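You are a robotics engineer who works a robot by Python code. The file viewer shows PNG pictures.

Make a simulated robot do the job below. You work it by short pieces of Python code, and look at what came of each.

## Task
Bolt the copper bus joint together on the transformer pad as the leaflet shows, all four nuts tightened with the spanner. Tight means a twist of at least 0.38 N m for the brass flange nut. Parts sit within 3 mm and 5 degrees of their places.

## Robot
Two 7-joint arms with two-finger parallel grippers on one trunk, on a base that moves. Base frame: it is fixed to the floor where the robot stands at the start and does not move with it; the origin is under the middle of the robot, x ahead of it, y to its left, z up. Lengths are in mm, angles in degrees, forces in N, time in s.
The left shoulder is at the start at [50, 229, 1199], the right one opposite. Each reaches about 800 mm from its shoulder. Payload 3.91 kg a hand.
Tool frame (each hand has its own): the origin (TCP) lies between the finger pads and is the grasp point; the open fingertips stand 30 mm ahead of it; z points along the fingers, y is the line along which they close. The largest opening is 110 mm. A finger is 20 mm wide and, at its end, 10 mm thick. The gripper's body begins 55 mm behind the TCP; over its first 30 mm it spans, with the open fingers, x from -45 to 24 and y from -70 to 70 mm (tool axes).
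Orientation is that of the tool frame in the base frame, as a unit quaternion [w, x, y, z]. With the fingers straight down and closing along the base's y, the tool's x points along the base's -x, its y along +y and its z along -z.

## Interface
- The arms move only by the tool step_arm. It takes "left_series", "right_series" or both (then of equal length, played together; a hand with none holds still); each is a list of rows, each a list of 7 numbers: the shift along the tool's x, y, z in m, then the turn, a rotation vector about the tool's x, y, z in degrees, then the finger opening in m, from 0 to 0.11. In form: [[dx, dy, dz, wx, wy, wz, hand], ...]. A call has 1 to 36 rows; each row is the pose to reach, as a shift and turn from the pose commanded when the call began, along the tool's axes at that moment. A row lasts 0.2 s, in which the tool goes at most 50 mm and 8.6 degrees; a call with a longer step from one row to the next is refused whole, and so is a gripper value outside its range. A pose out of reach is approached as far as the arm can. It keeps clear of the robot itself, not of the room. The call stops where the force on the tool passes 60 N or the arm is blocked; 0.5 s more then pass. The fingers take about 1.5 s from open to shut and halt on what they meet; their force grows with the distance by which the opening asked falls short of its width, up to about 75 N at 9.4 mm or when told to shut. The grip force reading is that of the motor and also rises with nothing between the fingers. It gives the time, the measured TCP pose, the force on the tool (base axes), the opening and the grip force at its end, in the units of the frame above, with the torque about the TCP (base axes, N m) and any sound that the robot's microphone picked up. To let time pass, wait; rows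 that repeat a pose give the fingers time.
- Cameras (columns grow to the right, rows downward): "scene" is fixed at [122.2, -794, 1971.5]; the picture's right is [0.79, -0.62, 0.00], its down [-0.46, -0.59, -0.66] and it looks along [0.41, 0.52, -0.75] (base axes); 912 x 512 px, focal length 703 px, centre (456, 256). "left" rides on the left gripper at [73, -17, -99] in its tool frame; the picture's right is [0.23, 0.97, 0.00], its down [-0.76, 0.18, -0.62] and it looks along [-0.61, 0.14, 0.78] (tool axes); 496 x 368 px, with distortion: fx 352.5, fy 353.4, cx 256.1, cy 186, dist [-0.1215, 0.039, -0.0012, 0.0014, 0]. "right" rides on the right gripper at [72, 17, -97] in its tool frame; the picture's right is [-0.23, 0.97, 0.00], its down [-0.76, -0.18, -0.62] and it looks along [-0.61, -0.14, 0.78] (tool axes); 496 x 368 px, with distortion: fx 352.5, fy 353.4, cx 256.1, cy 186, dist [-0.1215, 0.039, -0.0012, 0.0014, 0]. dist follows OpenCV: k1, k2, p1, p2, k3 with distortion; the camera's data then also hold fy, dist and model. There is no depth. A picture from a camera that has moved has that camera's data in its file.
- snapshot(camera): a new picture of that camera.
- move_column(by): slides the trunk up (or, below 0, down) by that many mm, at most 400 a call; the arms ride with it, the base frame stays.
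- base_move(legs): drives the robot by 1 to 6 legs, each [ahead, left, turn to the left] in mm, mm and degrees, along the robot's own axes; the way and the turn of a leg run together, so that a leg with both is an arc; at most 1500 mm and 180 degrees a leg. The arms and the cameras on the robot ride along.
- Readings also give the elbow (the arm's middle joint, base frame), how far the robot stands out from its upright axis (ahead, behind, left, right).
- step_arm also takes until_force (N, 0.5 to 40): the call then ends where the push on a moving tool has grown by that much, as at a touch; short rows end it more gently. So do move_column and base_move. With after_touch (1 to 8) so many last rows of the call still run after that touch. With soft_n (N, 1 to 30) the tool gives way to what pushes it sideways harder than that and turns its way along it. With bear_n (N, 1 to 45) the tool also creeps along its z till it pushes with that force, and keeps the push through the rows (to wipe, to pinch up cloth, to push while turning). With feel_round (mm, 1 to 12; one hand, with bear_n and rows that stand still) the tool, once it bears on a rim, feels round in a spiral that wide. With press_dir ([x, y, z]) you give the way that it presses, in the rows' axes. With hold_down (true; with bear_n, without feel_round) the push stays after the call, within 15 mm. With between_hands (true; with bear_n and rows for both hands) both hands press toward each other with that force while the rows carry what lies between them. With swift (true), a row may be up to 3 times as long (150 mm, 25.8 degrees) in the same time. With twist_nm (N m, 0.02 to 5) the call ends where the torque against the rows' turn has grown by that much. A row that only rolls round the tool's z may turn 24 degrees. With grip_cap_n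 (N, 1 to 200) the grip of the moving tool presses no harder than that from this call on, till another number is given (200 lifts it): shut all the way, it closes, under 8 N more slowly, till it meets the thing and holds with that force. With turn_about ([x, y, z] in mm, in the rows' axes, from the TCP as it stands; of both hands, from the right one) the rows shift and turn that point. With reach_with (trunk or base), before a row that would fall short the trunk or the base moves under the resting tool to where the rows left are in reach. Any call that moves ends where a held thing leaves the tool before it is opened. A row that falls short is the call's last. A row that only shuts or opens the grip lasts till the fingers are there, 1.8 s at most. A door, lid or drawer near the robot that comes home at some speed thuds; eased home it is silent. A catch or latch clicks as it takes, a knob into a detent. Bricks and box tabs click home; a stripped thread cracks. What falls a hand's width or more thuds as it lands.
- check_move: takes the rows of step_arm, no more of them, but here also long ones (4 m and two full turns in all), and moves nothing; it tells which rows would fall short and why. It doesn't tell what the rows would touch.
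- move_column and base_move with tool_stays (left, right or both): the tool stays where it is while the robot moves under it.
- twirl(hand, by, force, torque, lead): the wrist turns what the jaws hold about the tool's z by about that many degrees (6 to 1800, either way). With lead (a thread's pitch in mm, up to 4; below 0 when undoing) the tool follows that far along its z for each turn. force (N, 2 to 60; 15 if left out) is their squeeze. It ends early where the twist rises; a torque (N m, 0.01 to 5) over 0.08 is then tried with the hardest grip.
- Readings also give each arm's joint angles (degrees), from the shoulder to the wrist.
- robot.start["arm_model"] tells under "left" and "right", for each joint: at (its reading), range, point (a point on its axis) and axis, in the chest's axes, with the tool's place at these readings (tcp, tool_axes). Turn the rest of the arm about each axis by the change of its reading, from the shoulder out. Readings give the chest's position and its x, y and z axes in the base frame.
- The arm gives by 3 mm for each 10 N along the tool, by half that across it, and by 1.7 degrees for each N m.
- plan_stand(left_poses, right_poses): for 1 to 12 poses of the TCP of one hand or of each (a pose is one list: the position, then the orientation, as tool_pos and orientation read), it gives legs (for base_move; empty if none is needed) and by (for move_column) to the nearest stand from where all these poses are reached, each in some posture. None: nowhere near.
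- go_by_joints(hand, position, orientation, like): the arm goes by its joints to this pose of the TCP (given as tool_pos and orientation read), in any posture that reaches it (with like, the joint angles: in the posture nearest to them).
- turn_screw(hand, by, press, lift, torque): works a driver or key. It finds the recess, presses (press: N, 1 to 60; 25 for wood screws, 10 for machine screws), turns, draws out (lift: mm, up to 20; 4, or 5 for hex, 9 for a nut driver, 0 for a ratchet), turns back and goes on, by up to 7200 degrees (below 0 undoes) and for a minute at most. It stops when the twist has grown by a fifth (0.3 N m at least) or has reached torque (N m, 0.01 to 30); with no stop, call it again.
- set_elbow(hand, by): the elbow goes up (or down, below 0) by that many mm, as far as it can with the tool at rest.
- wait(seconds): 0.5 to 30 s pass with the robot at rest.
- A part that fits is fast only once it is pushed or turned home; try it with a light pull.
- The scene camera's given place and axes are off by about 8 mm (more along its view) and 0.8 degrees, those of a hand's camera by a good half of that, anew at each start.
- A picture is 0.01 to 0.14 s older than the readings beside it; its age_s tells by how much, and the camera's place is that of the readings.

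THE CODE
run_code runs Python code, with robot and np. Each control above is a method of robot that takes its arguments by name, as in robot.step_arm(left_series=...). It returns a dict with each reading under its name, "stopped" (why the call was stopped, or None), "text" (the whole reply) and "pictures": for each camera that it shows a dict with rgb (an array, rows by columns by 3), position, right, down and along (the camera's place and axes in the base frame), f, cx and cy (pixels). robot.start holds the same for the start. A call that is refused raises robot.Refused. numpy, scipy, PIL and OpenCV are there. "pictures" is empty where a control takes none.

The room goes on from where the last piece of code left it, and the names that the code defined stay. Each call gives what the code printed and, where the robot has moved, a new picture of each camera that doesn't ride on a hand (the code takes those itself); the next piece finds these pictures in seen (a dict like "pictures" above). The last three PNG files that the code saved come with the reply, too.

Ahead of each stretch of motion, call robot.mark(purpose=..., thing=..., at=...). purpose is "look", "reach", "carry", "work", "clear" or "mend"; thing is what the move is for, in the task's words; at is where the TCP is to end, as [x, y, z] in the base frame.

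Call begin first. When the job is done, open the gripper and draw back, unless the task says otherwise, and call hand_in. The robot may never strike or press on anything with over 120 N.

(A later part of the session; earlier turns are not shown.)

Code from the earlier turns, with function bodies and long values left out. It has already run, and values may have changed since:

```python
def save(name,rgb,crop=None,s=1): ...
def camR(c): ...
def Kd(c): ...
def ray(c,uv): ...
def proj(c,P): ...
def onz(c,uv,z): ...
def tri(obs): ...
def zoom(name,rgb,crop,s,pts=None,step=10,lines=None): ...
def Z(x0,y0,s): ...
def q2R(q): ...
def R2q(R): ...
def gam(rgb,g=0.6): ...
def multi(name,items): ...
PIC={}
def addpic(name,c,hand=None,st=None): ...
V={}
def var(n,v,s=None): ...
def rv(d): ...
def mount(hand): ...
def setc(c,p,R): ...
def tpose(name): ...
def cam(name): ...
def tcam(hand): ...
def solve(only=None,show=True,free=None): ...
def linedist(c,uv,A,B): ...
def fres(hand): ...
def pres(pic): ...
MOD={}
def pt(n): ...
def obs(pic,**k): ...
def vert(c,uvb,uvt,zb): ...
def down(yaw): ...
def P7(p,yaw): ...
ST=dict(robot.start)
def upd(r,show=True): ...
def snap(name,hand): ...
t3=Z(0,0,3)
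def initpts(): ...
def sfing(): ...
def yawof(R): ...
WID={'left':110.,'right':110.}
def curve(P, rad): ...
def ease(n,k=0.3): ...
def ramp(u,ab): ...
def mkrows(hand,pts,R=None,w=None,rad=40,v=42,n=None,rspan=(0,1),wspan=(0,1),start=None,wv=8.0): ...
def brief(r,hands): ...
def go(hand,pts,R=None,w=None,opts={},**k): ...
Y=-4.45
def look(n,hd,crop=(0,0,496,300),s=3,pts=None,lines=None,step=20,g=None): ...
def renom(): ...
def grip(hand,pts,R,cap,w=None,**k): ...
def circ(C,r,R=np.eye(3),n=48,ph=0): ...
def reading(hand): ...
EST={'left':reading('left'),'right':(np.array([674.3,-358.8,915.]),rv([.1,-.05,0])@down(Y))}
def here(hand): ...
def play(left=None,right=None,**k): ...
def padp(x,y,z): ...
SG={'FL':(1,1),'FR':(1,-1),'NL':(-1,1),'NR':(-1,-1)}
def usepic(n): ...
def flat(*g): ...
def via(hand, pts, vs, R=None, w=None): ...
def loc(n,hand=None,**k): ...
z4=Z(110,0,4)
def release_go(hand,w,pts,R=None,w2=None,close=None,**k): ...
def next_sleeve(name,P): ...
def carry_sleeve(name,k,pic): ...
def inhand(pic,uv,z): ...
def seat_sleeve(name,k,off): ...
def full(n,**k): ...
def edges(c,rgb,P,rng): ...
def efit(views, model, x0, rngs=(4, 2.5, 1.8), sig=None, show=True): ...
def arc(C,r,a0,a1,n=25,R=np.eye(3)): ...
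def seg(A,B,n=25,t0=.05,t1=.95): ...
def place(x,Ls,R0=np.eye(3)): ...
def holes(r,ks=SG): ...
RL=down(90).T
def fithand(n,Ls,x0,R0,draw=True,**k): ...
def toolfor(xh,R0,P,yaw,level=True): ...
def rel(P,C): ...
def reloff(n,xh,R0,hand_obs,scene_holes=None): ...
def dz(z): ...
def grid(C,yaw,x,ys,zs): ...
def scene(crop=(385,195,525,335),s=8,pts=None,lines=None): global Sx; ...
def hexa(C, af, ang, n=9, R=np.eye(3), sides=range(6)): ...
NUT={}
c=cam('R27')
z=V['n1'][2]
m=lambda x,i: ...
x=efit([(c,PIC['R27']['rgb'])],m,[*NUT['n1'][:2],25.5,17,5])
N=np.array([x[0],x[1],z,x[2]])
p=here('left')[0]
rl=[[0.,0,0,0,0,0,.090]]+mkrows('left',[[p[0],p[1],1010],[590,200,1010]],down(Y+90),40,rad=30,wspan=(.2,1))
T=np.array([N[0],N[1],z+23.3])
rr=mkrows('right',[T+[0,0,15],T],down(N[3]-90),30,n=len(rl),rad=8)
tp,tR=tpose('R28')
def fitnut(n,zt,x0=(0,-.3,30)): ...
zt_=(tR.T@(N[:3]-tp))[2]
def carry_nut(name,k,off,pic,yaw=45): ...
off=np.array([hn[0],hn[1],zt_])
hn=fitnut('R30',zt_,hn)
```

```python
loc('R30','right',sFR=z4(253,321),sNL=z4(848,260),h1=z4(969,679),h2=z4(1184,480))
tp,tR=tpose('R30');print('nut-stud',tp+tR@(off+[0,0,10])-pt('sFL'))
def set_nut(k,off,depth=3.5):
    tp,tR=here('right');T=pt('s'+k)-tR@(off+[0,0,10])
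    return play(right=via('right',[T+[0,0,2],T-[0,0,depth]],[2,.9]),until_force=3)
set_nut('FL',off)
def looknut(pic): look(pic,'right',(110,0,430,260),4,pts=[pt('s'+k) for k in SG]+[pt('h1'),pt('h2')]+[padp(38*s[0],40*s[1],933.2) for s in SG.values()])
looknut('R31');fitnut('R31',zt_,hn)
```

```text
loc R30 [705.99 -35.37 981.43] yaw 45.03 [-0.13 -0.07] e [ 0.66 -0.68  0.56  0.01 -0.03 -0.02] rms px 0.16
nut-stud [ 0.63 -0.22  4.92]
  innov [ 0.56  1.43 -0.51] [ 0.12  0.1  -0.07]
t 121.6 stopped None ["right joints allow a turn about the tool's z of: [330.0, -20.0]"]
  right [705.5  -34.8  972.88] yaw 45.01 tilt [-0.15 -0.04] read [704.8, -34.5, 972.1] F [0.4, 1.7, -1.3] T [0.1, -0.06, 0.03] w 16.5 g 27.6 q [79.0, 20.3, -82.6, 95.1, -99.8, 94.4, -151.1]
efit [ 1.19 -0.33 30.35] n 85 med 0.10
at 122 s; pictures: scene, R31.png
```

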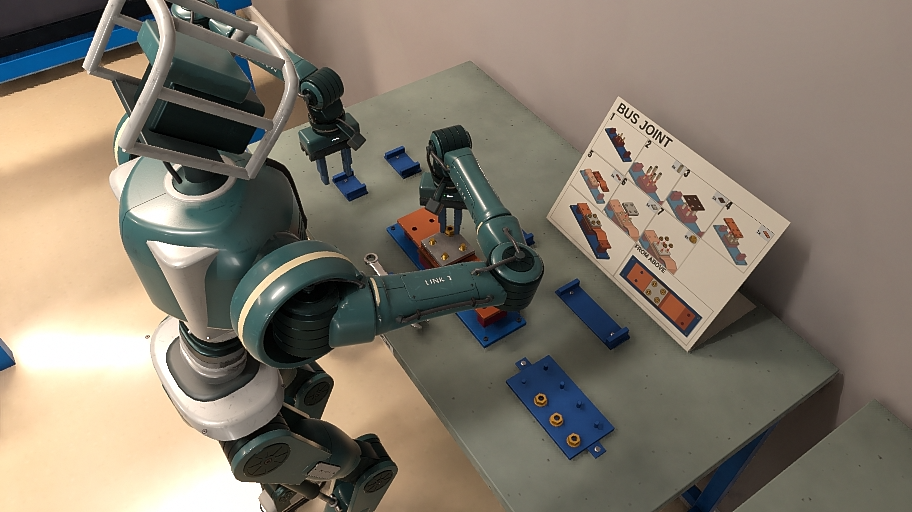

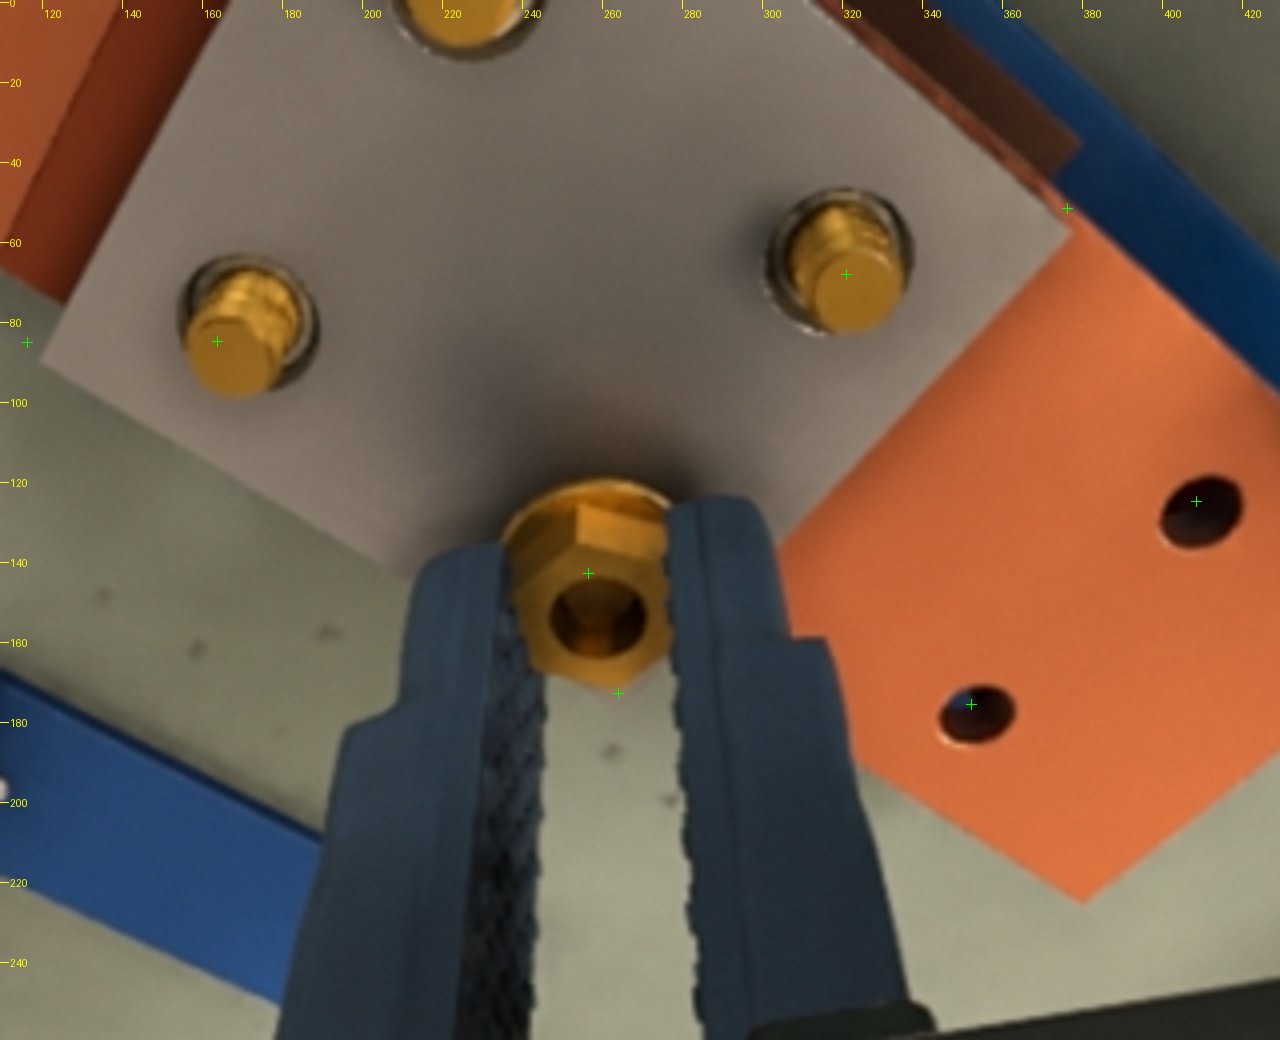

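```python
loc('R31','right',sFR=z4(235,357),sNL=z4(857,291),h1=z4(977,714),h2=z4(1201,512))
tp,tR=tpose('R31');print('nut-stud',tp+tR@(off+[0,0,10])-pt('sFL'))
robot.mark(purpose='work',thing='first brass flange nut',at=list(tp-[0,0,1]))
def stroke(total,lead=1.5,w=0.,mx=22):
    for n in range(2,37):
        u=ease(n,.15)
        if np.diff(np.r_[0,u]).max()*abs(total)<=mx:break
    return [[0.,0,float(lead*total*x/360/1000),0,0,float(total*x),w] for x in u]
try:
    r=play(right=stroke(300),turn_about=[1.15,0,0],bear_n=2,twist_nm=0.15)
except robot.Refused as e: print(e)
print(r['text'])
looknut('R32')
```

```text
loc R31 [705.66 -35.38 973.07] yaw 45.00 [-0.25  0.04] e [-0.82 -2.04  0.37 -0.02  0.03  0.03] rms px 0.11
nut-stud [ 0.23 -0.16 -3.44]
t 125.3 stopped None ["right joints allow a turn about the tool's z of: [30.0, -320.0]"]
  right [703.71 -34.63 971.92] yaw 104.93 tilt [-0.16 -0.01] read [703.4, -34.2, 973.1] F [-0.8, 2.9, 2.2] T [0.09, 0.13, 0.01] w 16.3 g 26.8 q [62.0, 15.2, -61.6, 95.4, -116.7, 110.7, 143.6]
t: 125.3
left_tool_pos: [590.5, 197.1, 1011.5]
left_orientation: [0.0, -0.679, 0.735, 0.002]
left_force: [-0.3, 0.1, 0.0]
left_ft_torque: [-0.02, 0.03, 0.03]
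left_width: 40.2
left_finger_force: 0.0
left_joint angles: [105.7, 56.7, -106.8, 132.3, -85.9, 81.9, -20.6]
left_elbow: [492.6, 477.9, 1242.9]
right_tool_pos: [703.4, -34.2, 973.1]
right_orientation: [0.0, 0.793, -0.609, -0.001]
right_force: [-0.8, 2.9, 2.2]
right_ft_torque: [0.09, 0.13, 0.01]
right_width: 16.3
right_finger_force: 26.8
right_joint angles: [62.0, 15.2, -61.6, 95.4, -116.7, 110.7, 143.6]
right_elbow: [585.4, -291.4, 1065.6]
right joints allow a turn about the tool's z of: [30.0, -320.0]
trunk travel left (down, up): [-419.0, 84.0]
robot x, y, heading: [261.4, 3.8, 0.3]
stands out: [504.0, 295.0, 541.0, 359.0]
chest position: [260.7, 0.7, 1198.5]
chest axes: [[1.0, 0.003, 0.0004], [-0.003, 1.0, -0.0001], [-0.0004, 0.0001, 1.0]]
at 125 s; pictures: scene, R32.png
```

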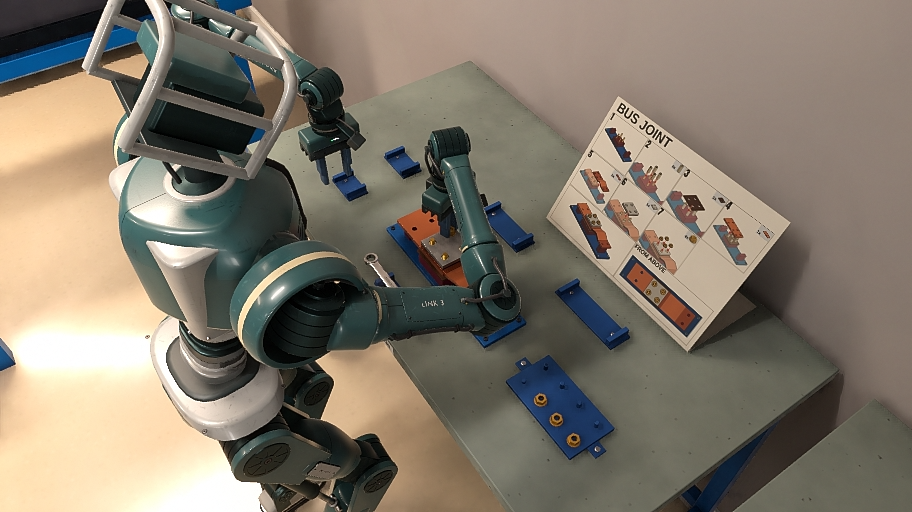

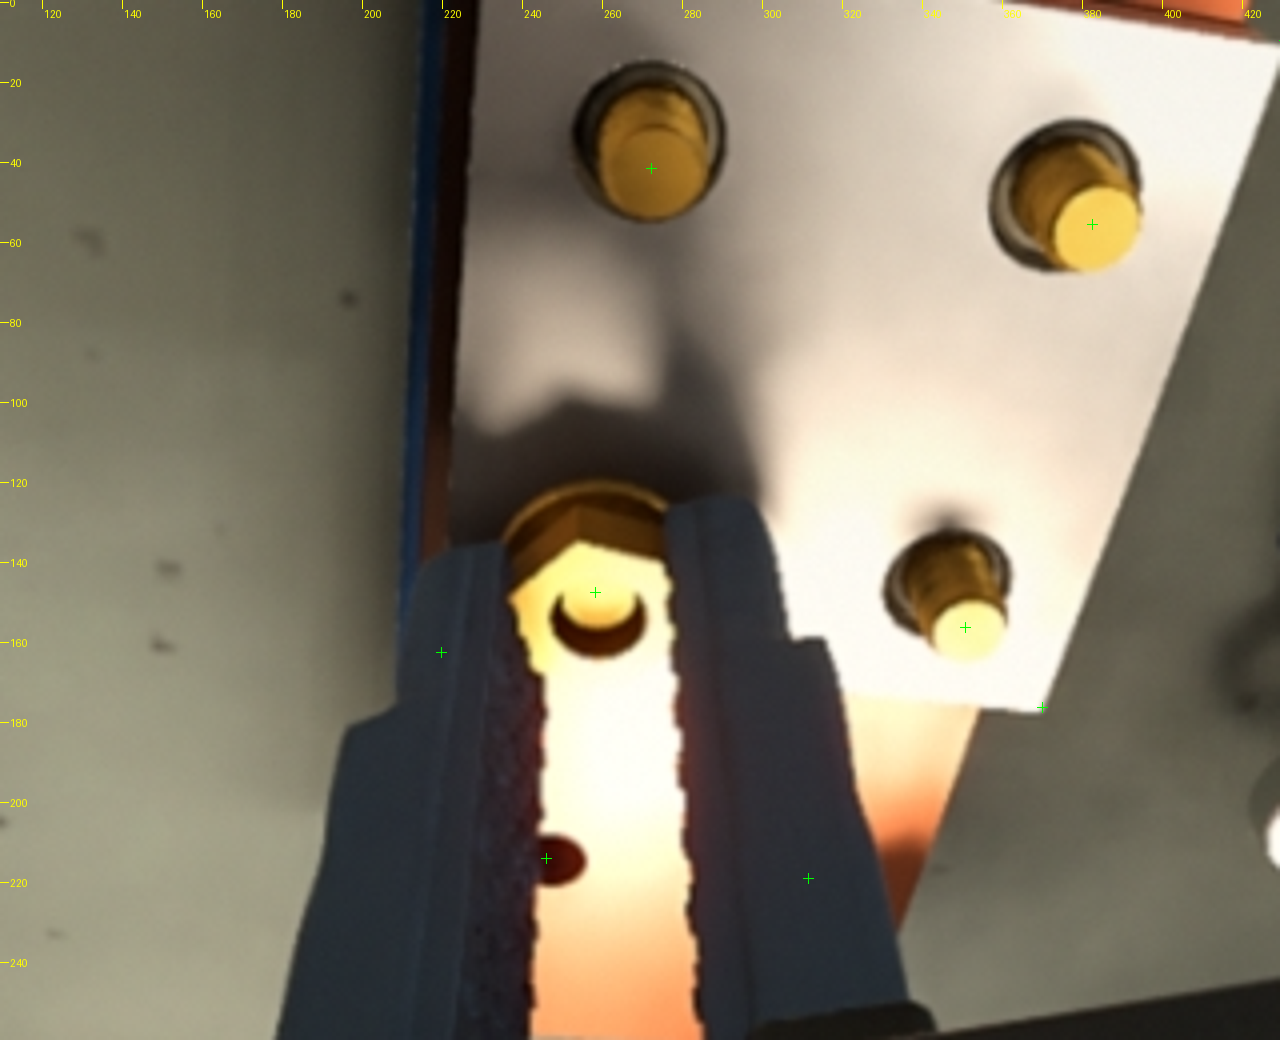

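```python
loc('R32','right',sFR=z4(655,174),sNR=z4(1098,228),sNL=z4(968,631),h1=z4(551,860))
tp,tR=tpose('R32');print('nut-stud',tp+tR@(off+[0,0,10])-pt('sFL'), 'stud in tool',tR.T@(pt('sFL')-tp))
fitnut('R32',zt_,hn)
```

```text
loc R32 [704.3  -35.18 971.14] yaw 104.88 [-0.16 -0.02] e [ 0.44 -0.33 -0.19  0.03 -0.03 -0.04] rms px 0.22
nut-stud [ 0.11  0.06 -5.37] stud in tool [ 1.17 -0.22 27.98]
efit [ 1.17 -0.31 28.78] n 78 med 0.16
at 125 s; pictures: none, as the robot has not moved
```

```python
def windback(k,back=300,dzz=0.):
    tp,tR=here('right');d=tR.T@(pt('s'+k)-tp)-[0,-.33,0]
    rows=[[0.,0,0,0,0,0,.027]]
    for r_ in stroke(-back,0,.027,mx=23):
        rows.append(r_)
    u=np.linspace(0,1,len(rows))
    for r_,ui in zip(rows,u): r_[0]=float(d[0]*ui/1000);r_[1]=float(d[1]*ui/1000);r_[2]=float(dzz*ui/1000)
    return play(right=rows)
r=windback('FL',300,-.6);print(r['right_elbow'])
def twirl(by,torque=0.05,force=15):
    r=upd(robot.twirl(hand='right',by=by,force=force,torque=torque,lead=1.5),False)
    EST['right']=reading('right');WID['right']=r['right_width'];brief(r,['right']);print(r['right_elbow']);return r
r=twirl(1300)
looknut('R33')
```

```text
innov [0.26 0.25 0.1 ] [-0.12  0.06  0.27]
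t 129.2 stopped None ["right joints allow a turn about the tool's z of: [330.0, -20.0]"]
  right [704.56 -36.27 971.77] yaw 44.95 tilt [-0.18 -0.05] read [703.4, -35.9, 971.1] F [-0.1, 0.8, 0.2] T [0.02, -0.04, -0.03] w 27.4 g 0.0 q [83.2, 20.9, -88.2, 95.4, -96.2, 90.2, -150.6]
[607.0, -320.6, 1164.5]
t 172.8 stopped the twist at the wrist rose to the torque asked for ['fingers rolled: 1097.0', 'strokes: 8', 'stopped: the twist at the wrist rose to the torque asked for']
  right [704.14 -35.15 967.27] yaw -92.43 tilt [-0.71 -0.37] read [703.6, -35.3, 967.9] F [-0.5, -0.3, 1.2] T [-0.02, 0.0, 0.04] w 27.3 g 0.1 q [80.1, 20.5, -85.0, 94.8, -98.6, 92.8, -13.6]
[604.4, -316.3, 1149.0]
at 173 s; pictures: scene, R33.png
```

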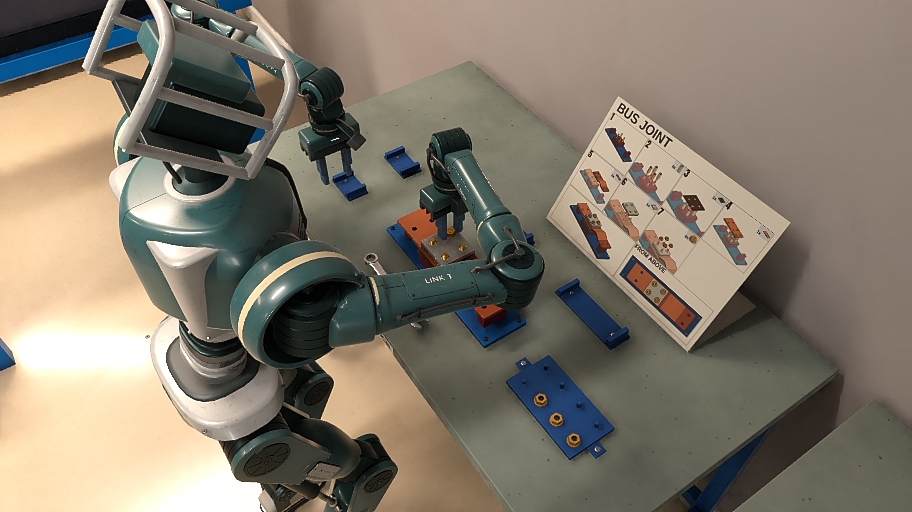

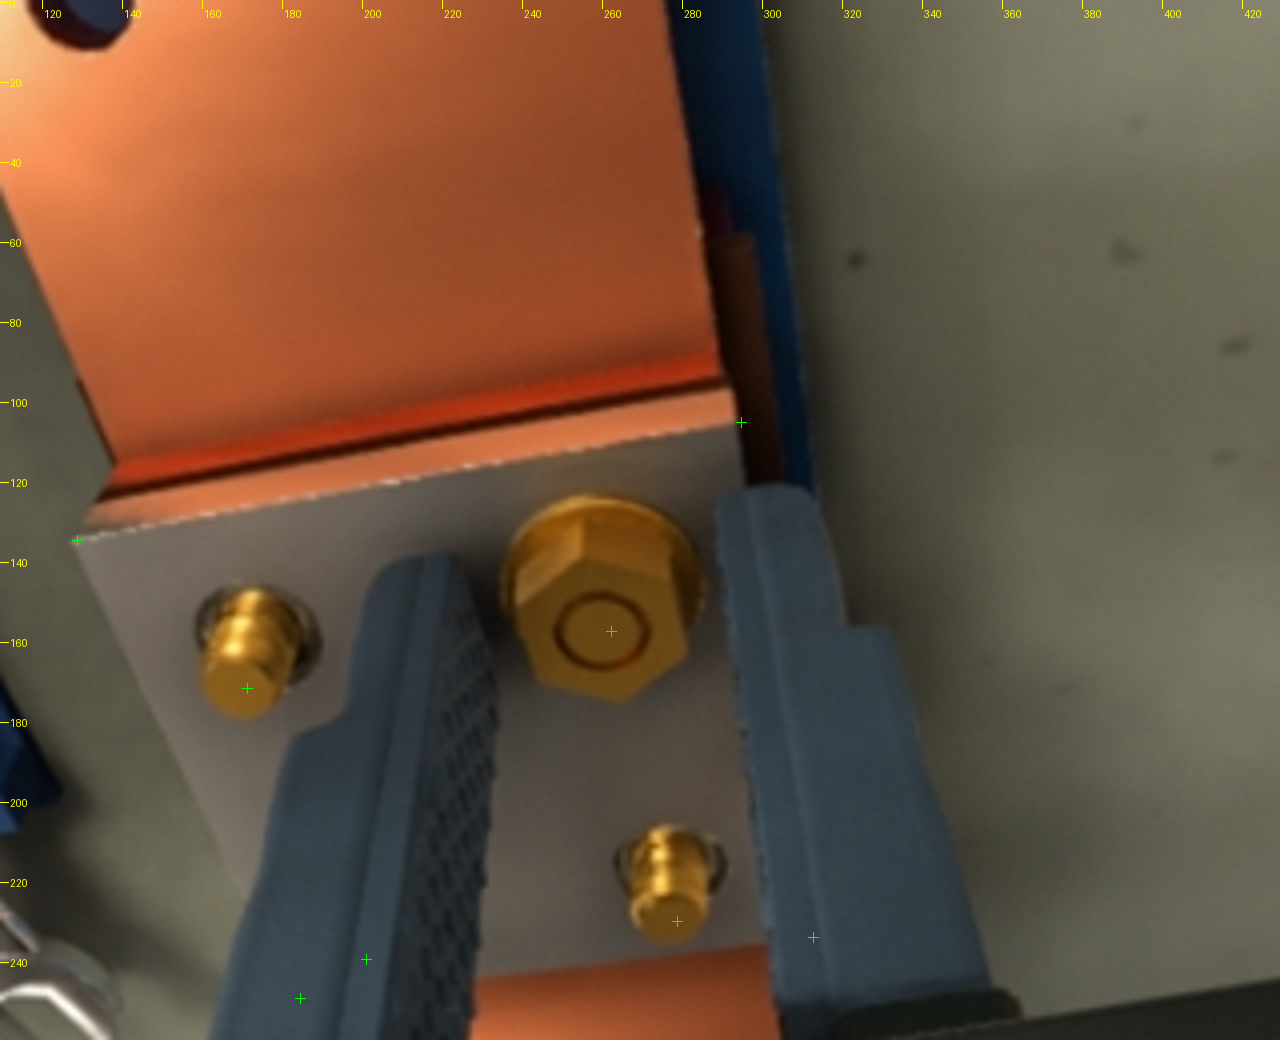

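```python
loc('R33','right',sFL=z4(602,632),sNL=z4(240,691),sFR=z4(669,922))
def to_nut(name,n,pic,yaw=None):
    p=here('right')[0];N=NUT[n];T=np.array([N[0],N[1],N[2]+23.3+14]);yaw=N[3]-90 if yaw is None else yaw
    robot.mark(purpose='reach',thing=name,at=list(T-[0,0,14]))
    go('right',[[p[0],p[1],1003],[N[0],N[1],990],T],down(yaw),30,rad=[22,55],rspan=(.08,.9),wspan=(.05,.5))
    look(pic,'right',pts=[pt(k) for k in ('n1','n2','n3','n4','tab','tab2','pg1','pg2','tc1','tc2')])
to_nut('second brass flange nut','n2','R34')
```

```text
loc R33 [705.47 -35.08 967.07] yaw -92.45 [-0.71 -0.4 ] e [ 1.06  0.    0.11 -0.01 -0.04 -0.02] rms px 0.17
  innov [-2.21 -2.1   0.62] [ 0.09 -0.14 -0.09]
t 176.0 stopped None ["right joints allow a turn about the tool's z of: [260.0, -80.0]"]
  right [ 621.91 -402.64  914.01] yaw -56.78 tilt [0.03 0.02] read [618.8, -403.5, 914.9] F [0.0, 0.0, 0.6] T [-0.01, 0.0, 0.04] w 30.5 g 0.0 q [66.7, 84.1, -83.2, 113.6, -98.9, 75.8, -92.6]
at 176 s; pictures: scene, R34.png
```

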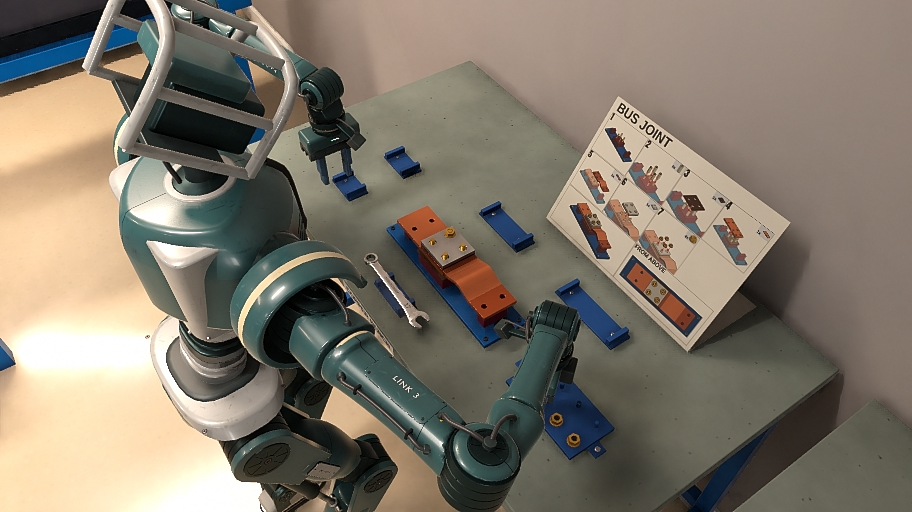

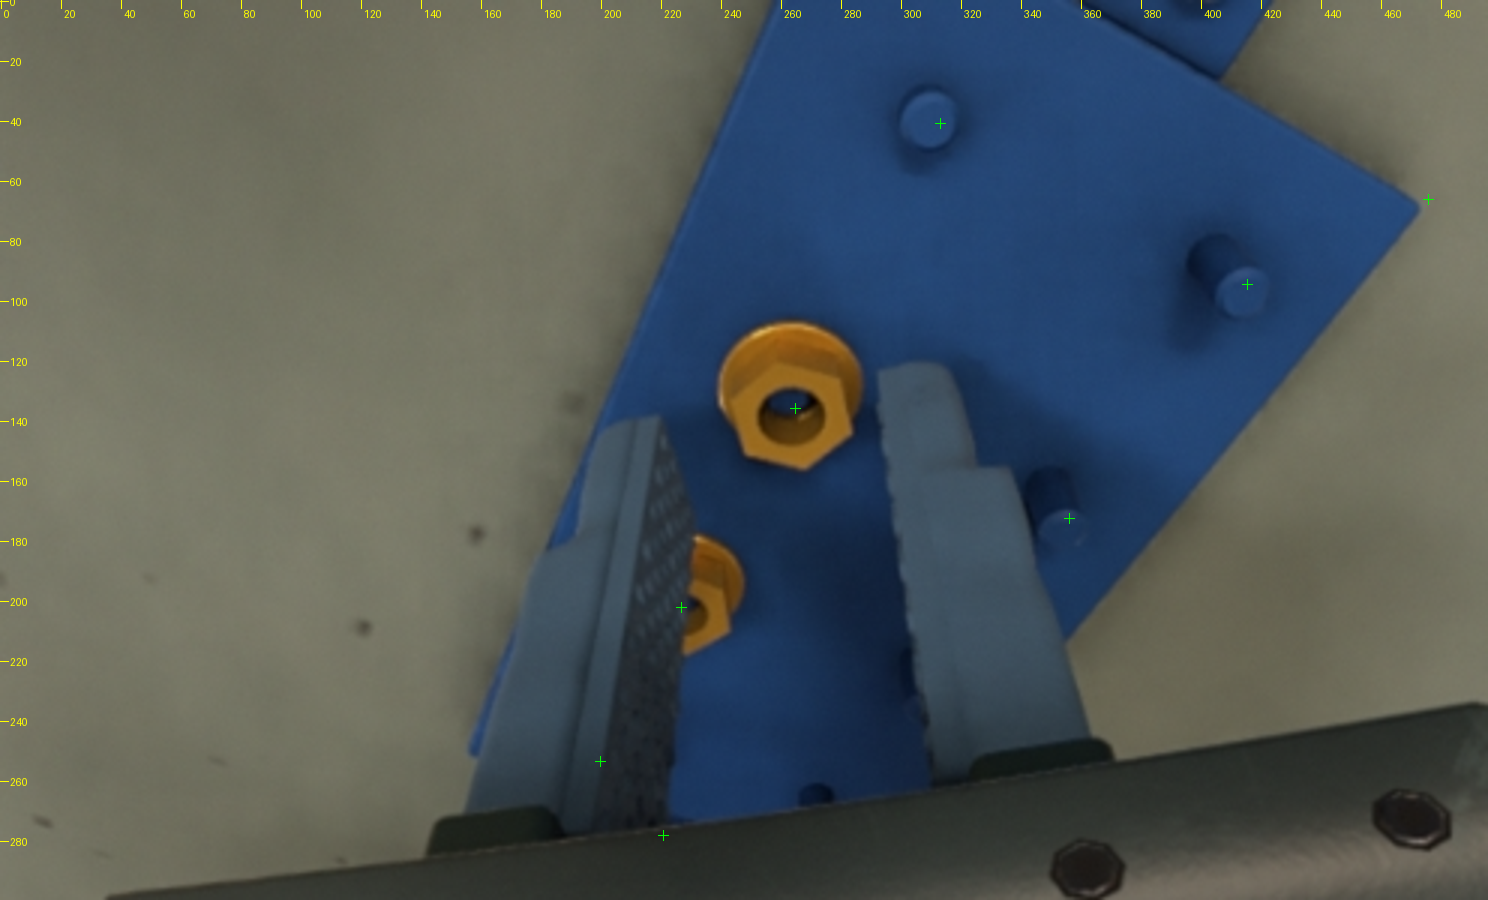

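```python
tp,tR=tpose('R33');print('stud in tool at end',tR.T@(pt('sFL')-tp))
loc('R34','right',n2=t3(791,417),pg1=t3(1241,292),pg2=t3(1063,531),tc1=t3(1422,208))
def pick_nut(n,pic,pic2):
    global off,hn
    c=cam(pic);z=NUT[n][2]
    x=efit([(c,PIC[pic]['rgb'])],lambda x,i:hexa([x[0],x[1],z],x[3],x[2])+[circ([x[0],x[1],z],x[4])],[*NUT[n][:2],NUT[n][3],17.2,5.2])
    R=down(x[2]-90+60*round((yawof(here('right')[1])-x[2]+90)/60));T=np.array([x[0],x[1],z])-R@[0,-.33,23.3]
    grip('right',[T+[0,0,7],T],R,30,rad=5,n=4)
    look(pic2,'right',pts=[pt(k) for k in ('n1','n2','n3','n4','tab','tab2','pg1','pg2','tc1','tc2')])
    hn=fitnut(pic2,23.3);off=np.array([hn[0],hn[1],23.3])
pick_nut('n2','R34','R35')
if abs(ST['right_width']-16.2)<1:
    carry_nut('second brass flange nut','NR',off,'R36',-35);fitnut('R36',23.3,hn)
```

```text
stud in tool at end [-1.03 -0.4  23.93]
loc R34 [ 621.38 -403.23  913.57] yaw -56.89 [0.09 0.14] e [ 0.4   1.35 -0.7   0.08  0.01 -0.02] rms px 0.61
efit [ 622.53 -402.15   33.58   17.21    5.2 ] n 103 med 0.10
  innov [-1.4  -0.33  1.24] [-0.24  0.3   0.12]
t 178.6 stopped None ["right joints allow a turn about the tool's z of: [260.0, -80.0]"]
  right [ 622.46 -402.05  900.16] yaw -56.39 tilt [-0.08 -0.06] read [621.4, -403.2, 900.8] F [-0.6, -0.6, -0.4] T [0.02, 0.02, 0.01] w 16.1 g 27.0 q [65.4, 82.7, -84.0, 112.4, -100.1, 74.6, -92.7]
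efit [ 0.23 -0.27 30.51] n 85 med 0.10
  innov [-1.59  0.24 -1.24] [-0.05 -0.09 -0.17]
t 181.7 stopped None ["right joints allow a turn about the tool's z of: [240.0, -100.0]"]
  right [659.37 -78.73 982.15] yaw -35.04 tilt [ 0.02 -0.01] read [657.7, -78.3, 981.8] F [-0.1, 0.1, -0.8] T [-0.01, 0.04, -0.02] w 16.1 g 26.6 q [80.1, 30.9, -83.9, 110.9, -97.6, 93.9, -65.4]
efit [ 0.26 -0.26 29.86] n 84 med 0.11
at 182 s; pictures: scene, R35.png, R36.png
```

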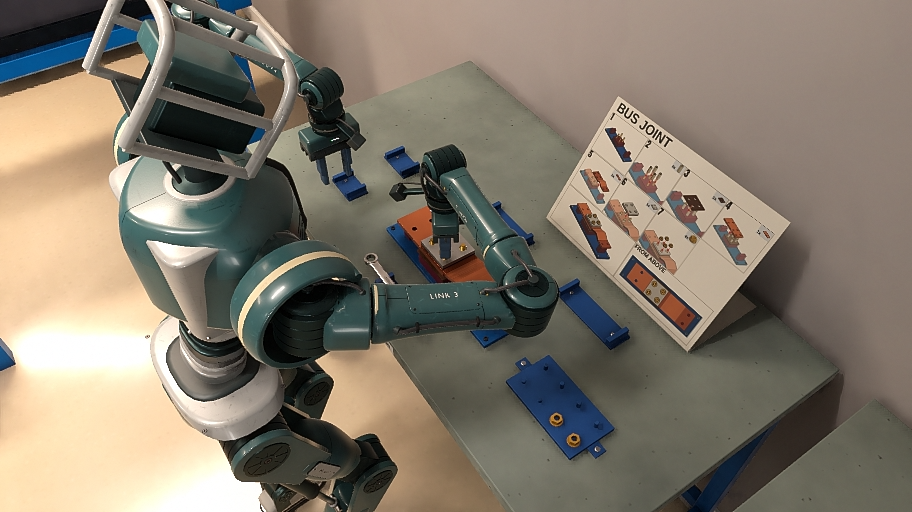

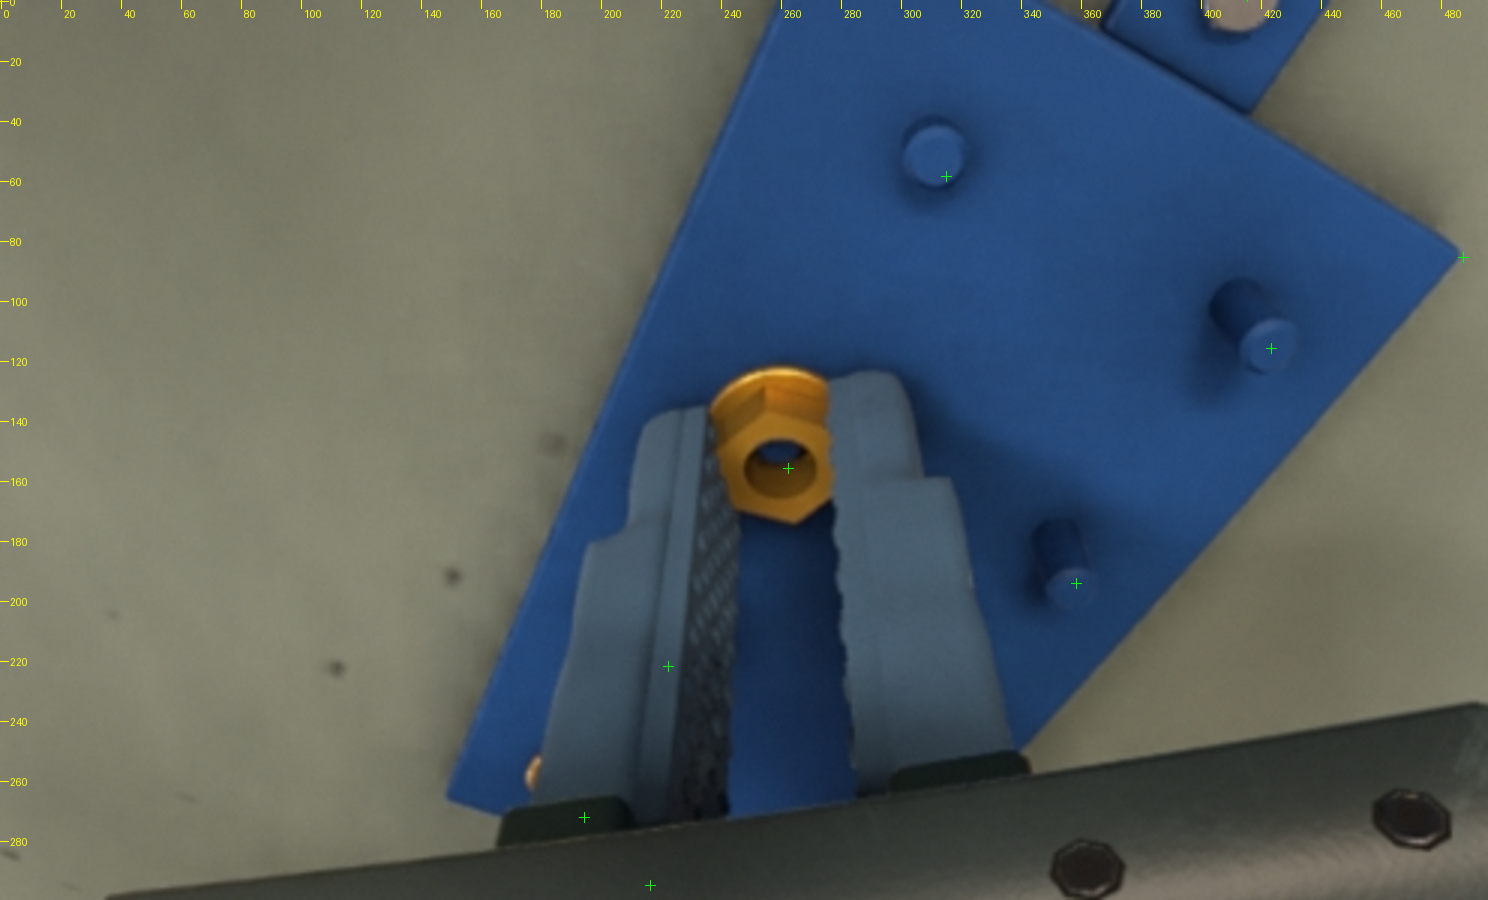

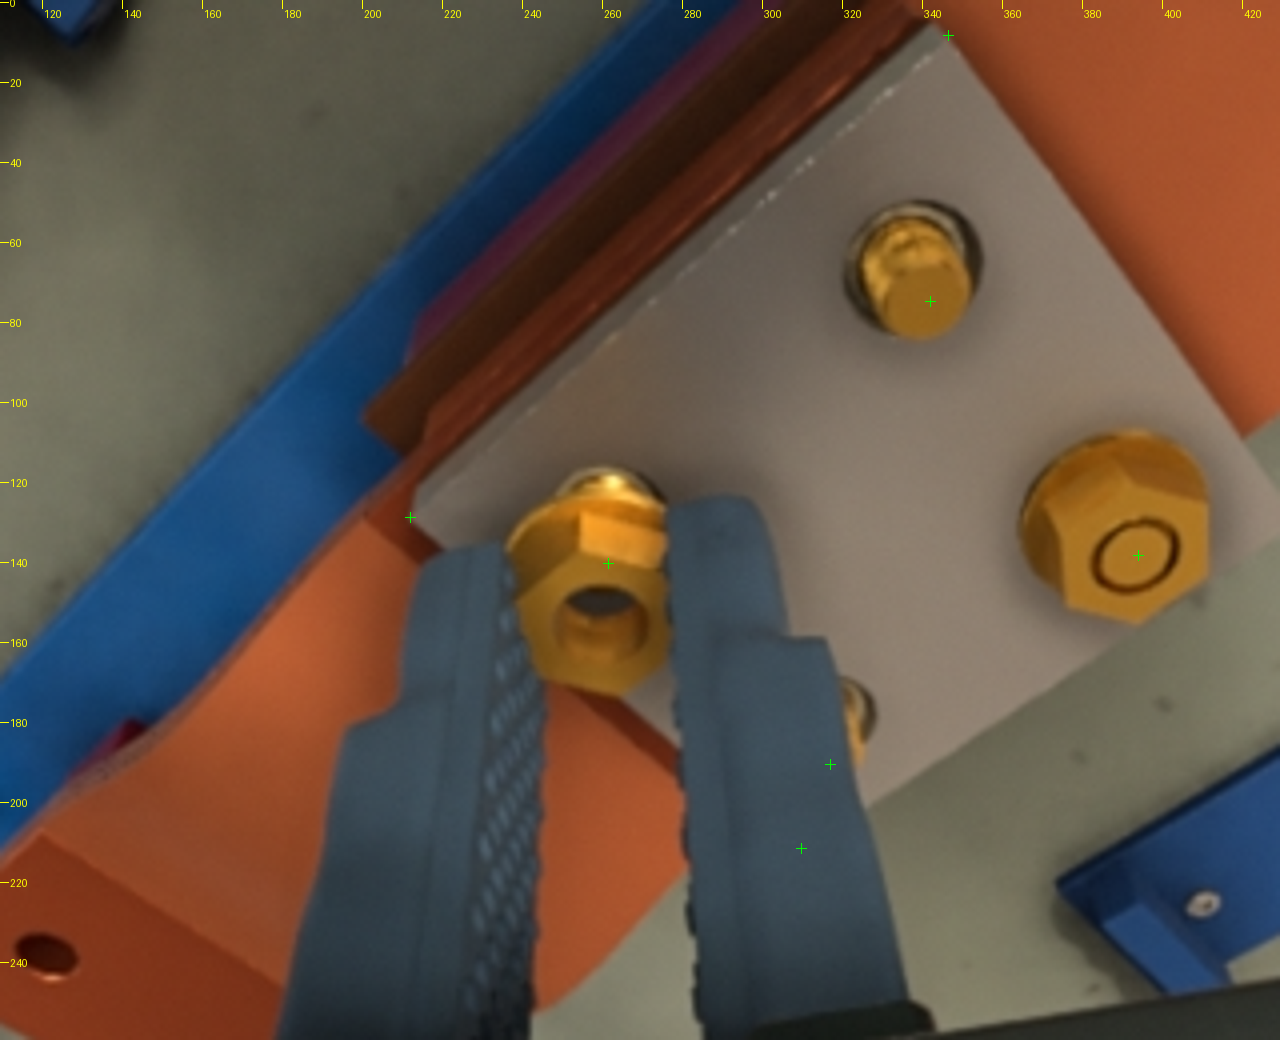

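```python
MOD['h3']=lambda:padp(-21,-155.1,920.9);MOD['h4']=lambda:padp(21,-155.1,920.9)
loc('R36','right',sNL=z4(926,302),sFL=z4(1136,557),h3=z4(46,957))
tp,tR=tpose('R36');print('nut-stud',tp+tR@(off+[0,0,10])-pt('sNR'))
set_nut('NR',off,5.2)
looknut('R37');fitnut('R37',23.3,hn)
```

```text
loc R36 [659.14 -78.46 979.98] yaw -35.14 [0.11 0.01] e [ 0.74  0.21 -0.95  0.07 -0.03  0.04] rms px 0.11
nut-stud [-0.56  0.34  3.52]
t 183.7 stopped stopped in row 8 (right hand): the force on the tool changed by as much as was asked; the commanded pose now lies on the row's line, as far along as the tool got ["right joints allow a turn about the tool's z of: [240.0, -100.0]", "stopped in row 8 (right hand): the force on the tool changed by as much as was asked; the commanded pose now lies on the row's line, as far along as the tool got"]
  right [660.37 -77.74 977.28] yaw -35.19 tilt [ 0.1  -0.03] read [659.7, -77.7, 976.7] F [-0.1, 0.3, -0.3] T [-0.03, 0.01, 0.04] w 16.1 g 26.7 q [79.7, 30.7, -84.3, 110.4, -98.2, 93.5, -65.7]
efit [ 0.26 -0.33 29.31] n 85 med 0.12
at 184 s; pictures: scene, R37.png
```

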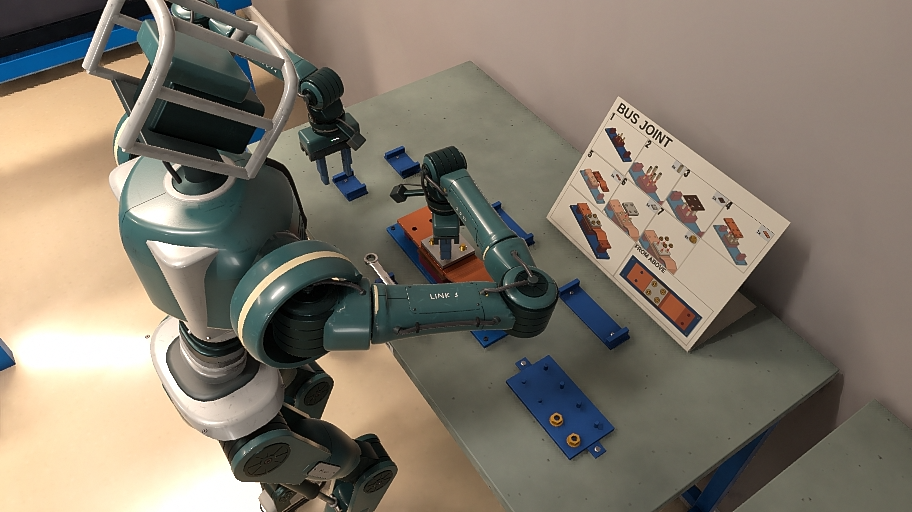

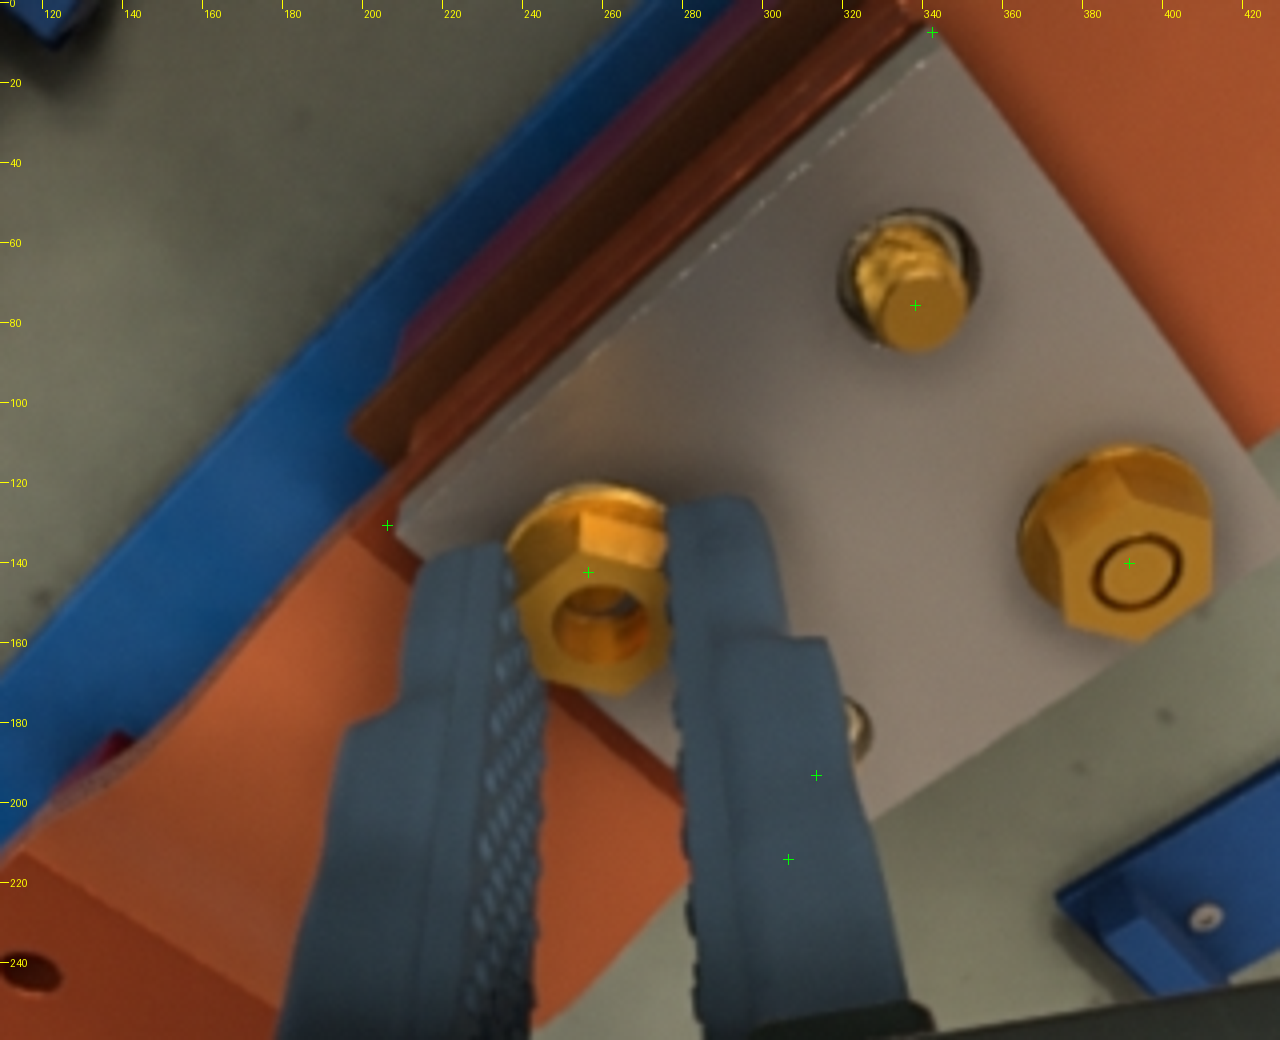

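```python
loc('R37','right',sNL=z4(922,313),sFL=z4(1138,573),h3=z4(30,974))
tp,tR=tpose('R37');print('nut-stud',tp+tR@(off+[0,0,10])-pt('sNR'),tR.T@(pt('sNR')-tp))
loc('R35',pg1=t3(1268,346),tc1=t3(1463,257),n2=t3(781,469));tp,tR=tpose('R35');print(tR.T@(NUT['n2'][:3]-tp))
zoom('a.png',gam(PIC['R37']['rgb']),(225,110,295,185),10,lines=[proj(cam('R37'),circ(pt('sNR'),4.3)),proj(tcam('right'),circ(off+[0,0,10],5.2))])
```

```text
loc R37 [660.51 -78.01 975.49] yaw -35.15 [0.16 0.  ] e [-0.19 -0.24 -2.08  0.05 -0.    0.05] rms px 0.14
nut-stud [ 0.83  0.79 -0.97] [ 0.45 -1.39 32.33]
loc R35 [ 622.6  -402.12  900.22] yaw -56.33 [-0.37 -0.25] e [ 1.19 -0.27 -1.02 -0.02  0.04  0.01] rms px 0.30
[ 0.08  0.07 23.66]
at 184 s; pictures: a.png
```

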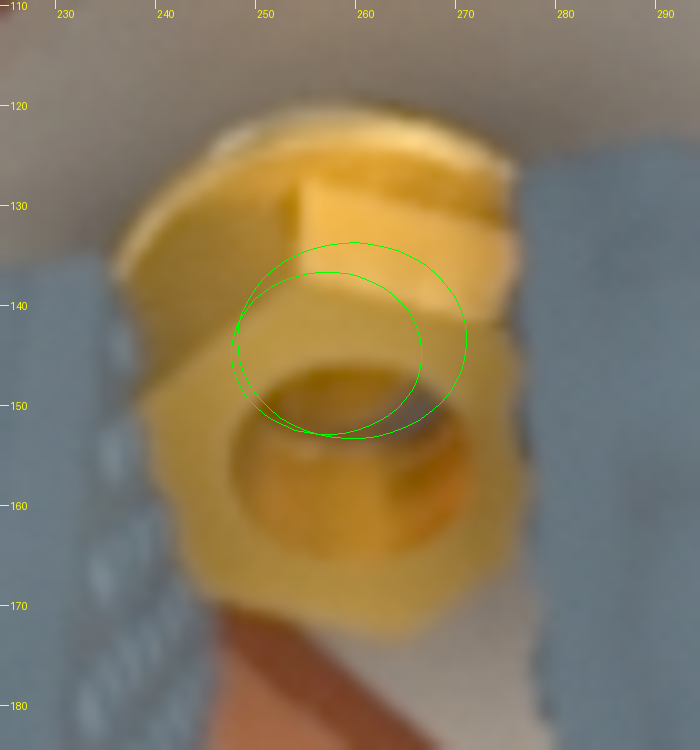

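```python
tp,tR=here('right');T=pt('sNR')-tR@(off+[0.1,0,10])
play(right=via('right',[T-[0,0,.5],T-[0,0,5.2]],[.7,.8]),until_force=3)
looknut('R38');fitnut('R38',23.3,hn)
```

```text
innov [-0.26 -0.61  2.25] [-0.03  0.14 -0.1 ]
t 185.6 stopped None ["right joints allow a turn about the tool's z of: [240.0, -100.0]"]
  right [659.69 -79.01 971.82] yaw -35.17 tilt [ 0.12 -0.  ] read [659.2, -79.6, 974.0] F [-0.9, 0.6, 3.5] T [-0.03, 0.08, 0.04] w 16.1 g 26.7 q [79.4, 30.9, -84.5, 110.5, -98.6, 93.2, -65.8]
efit [ 0.41 -0.26 29.57] n 85 med 0.10
at 186 s; pictures: scene, R38.png
```

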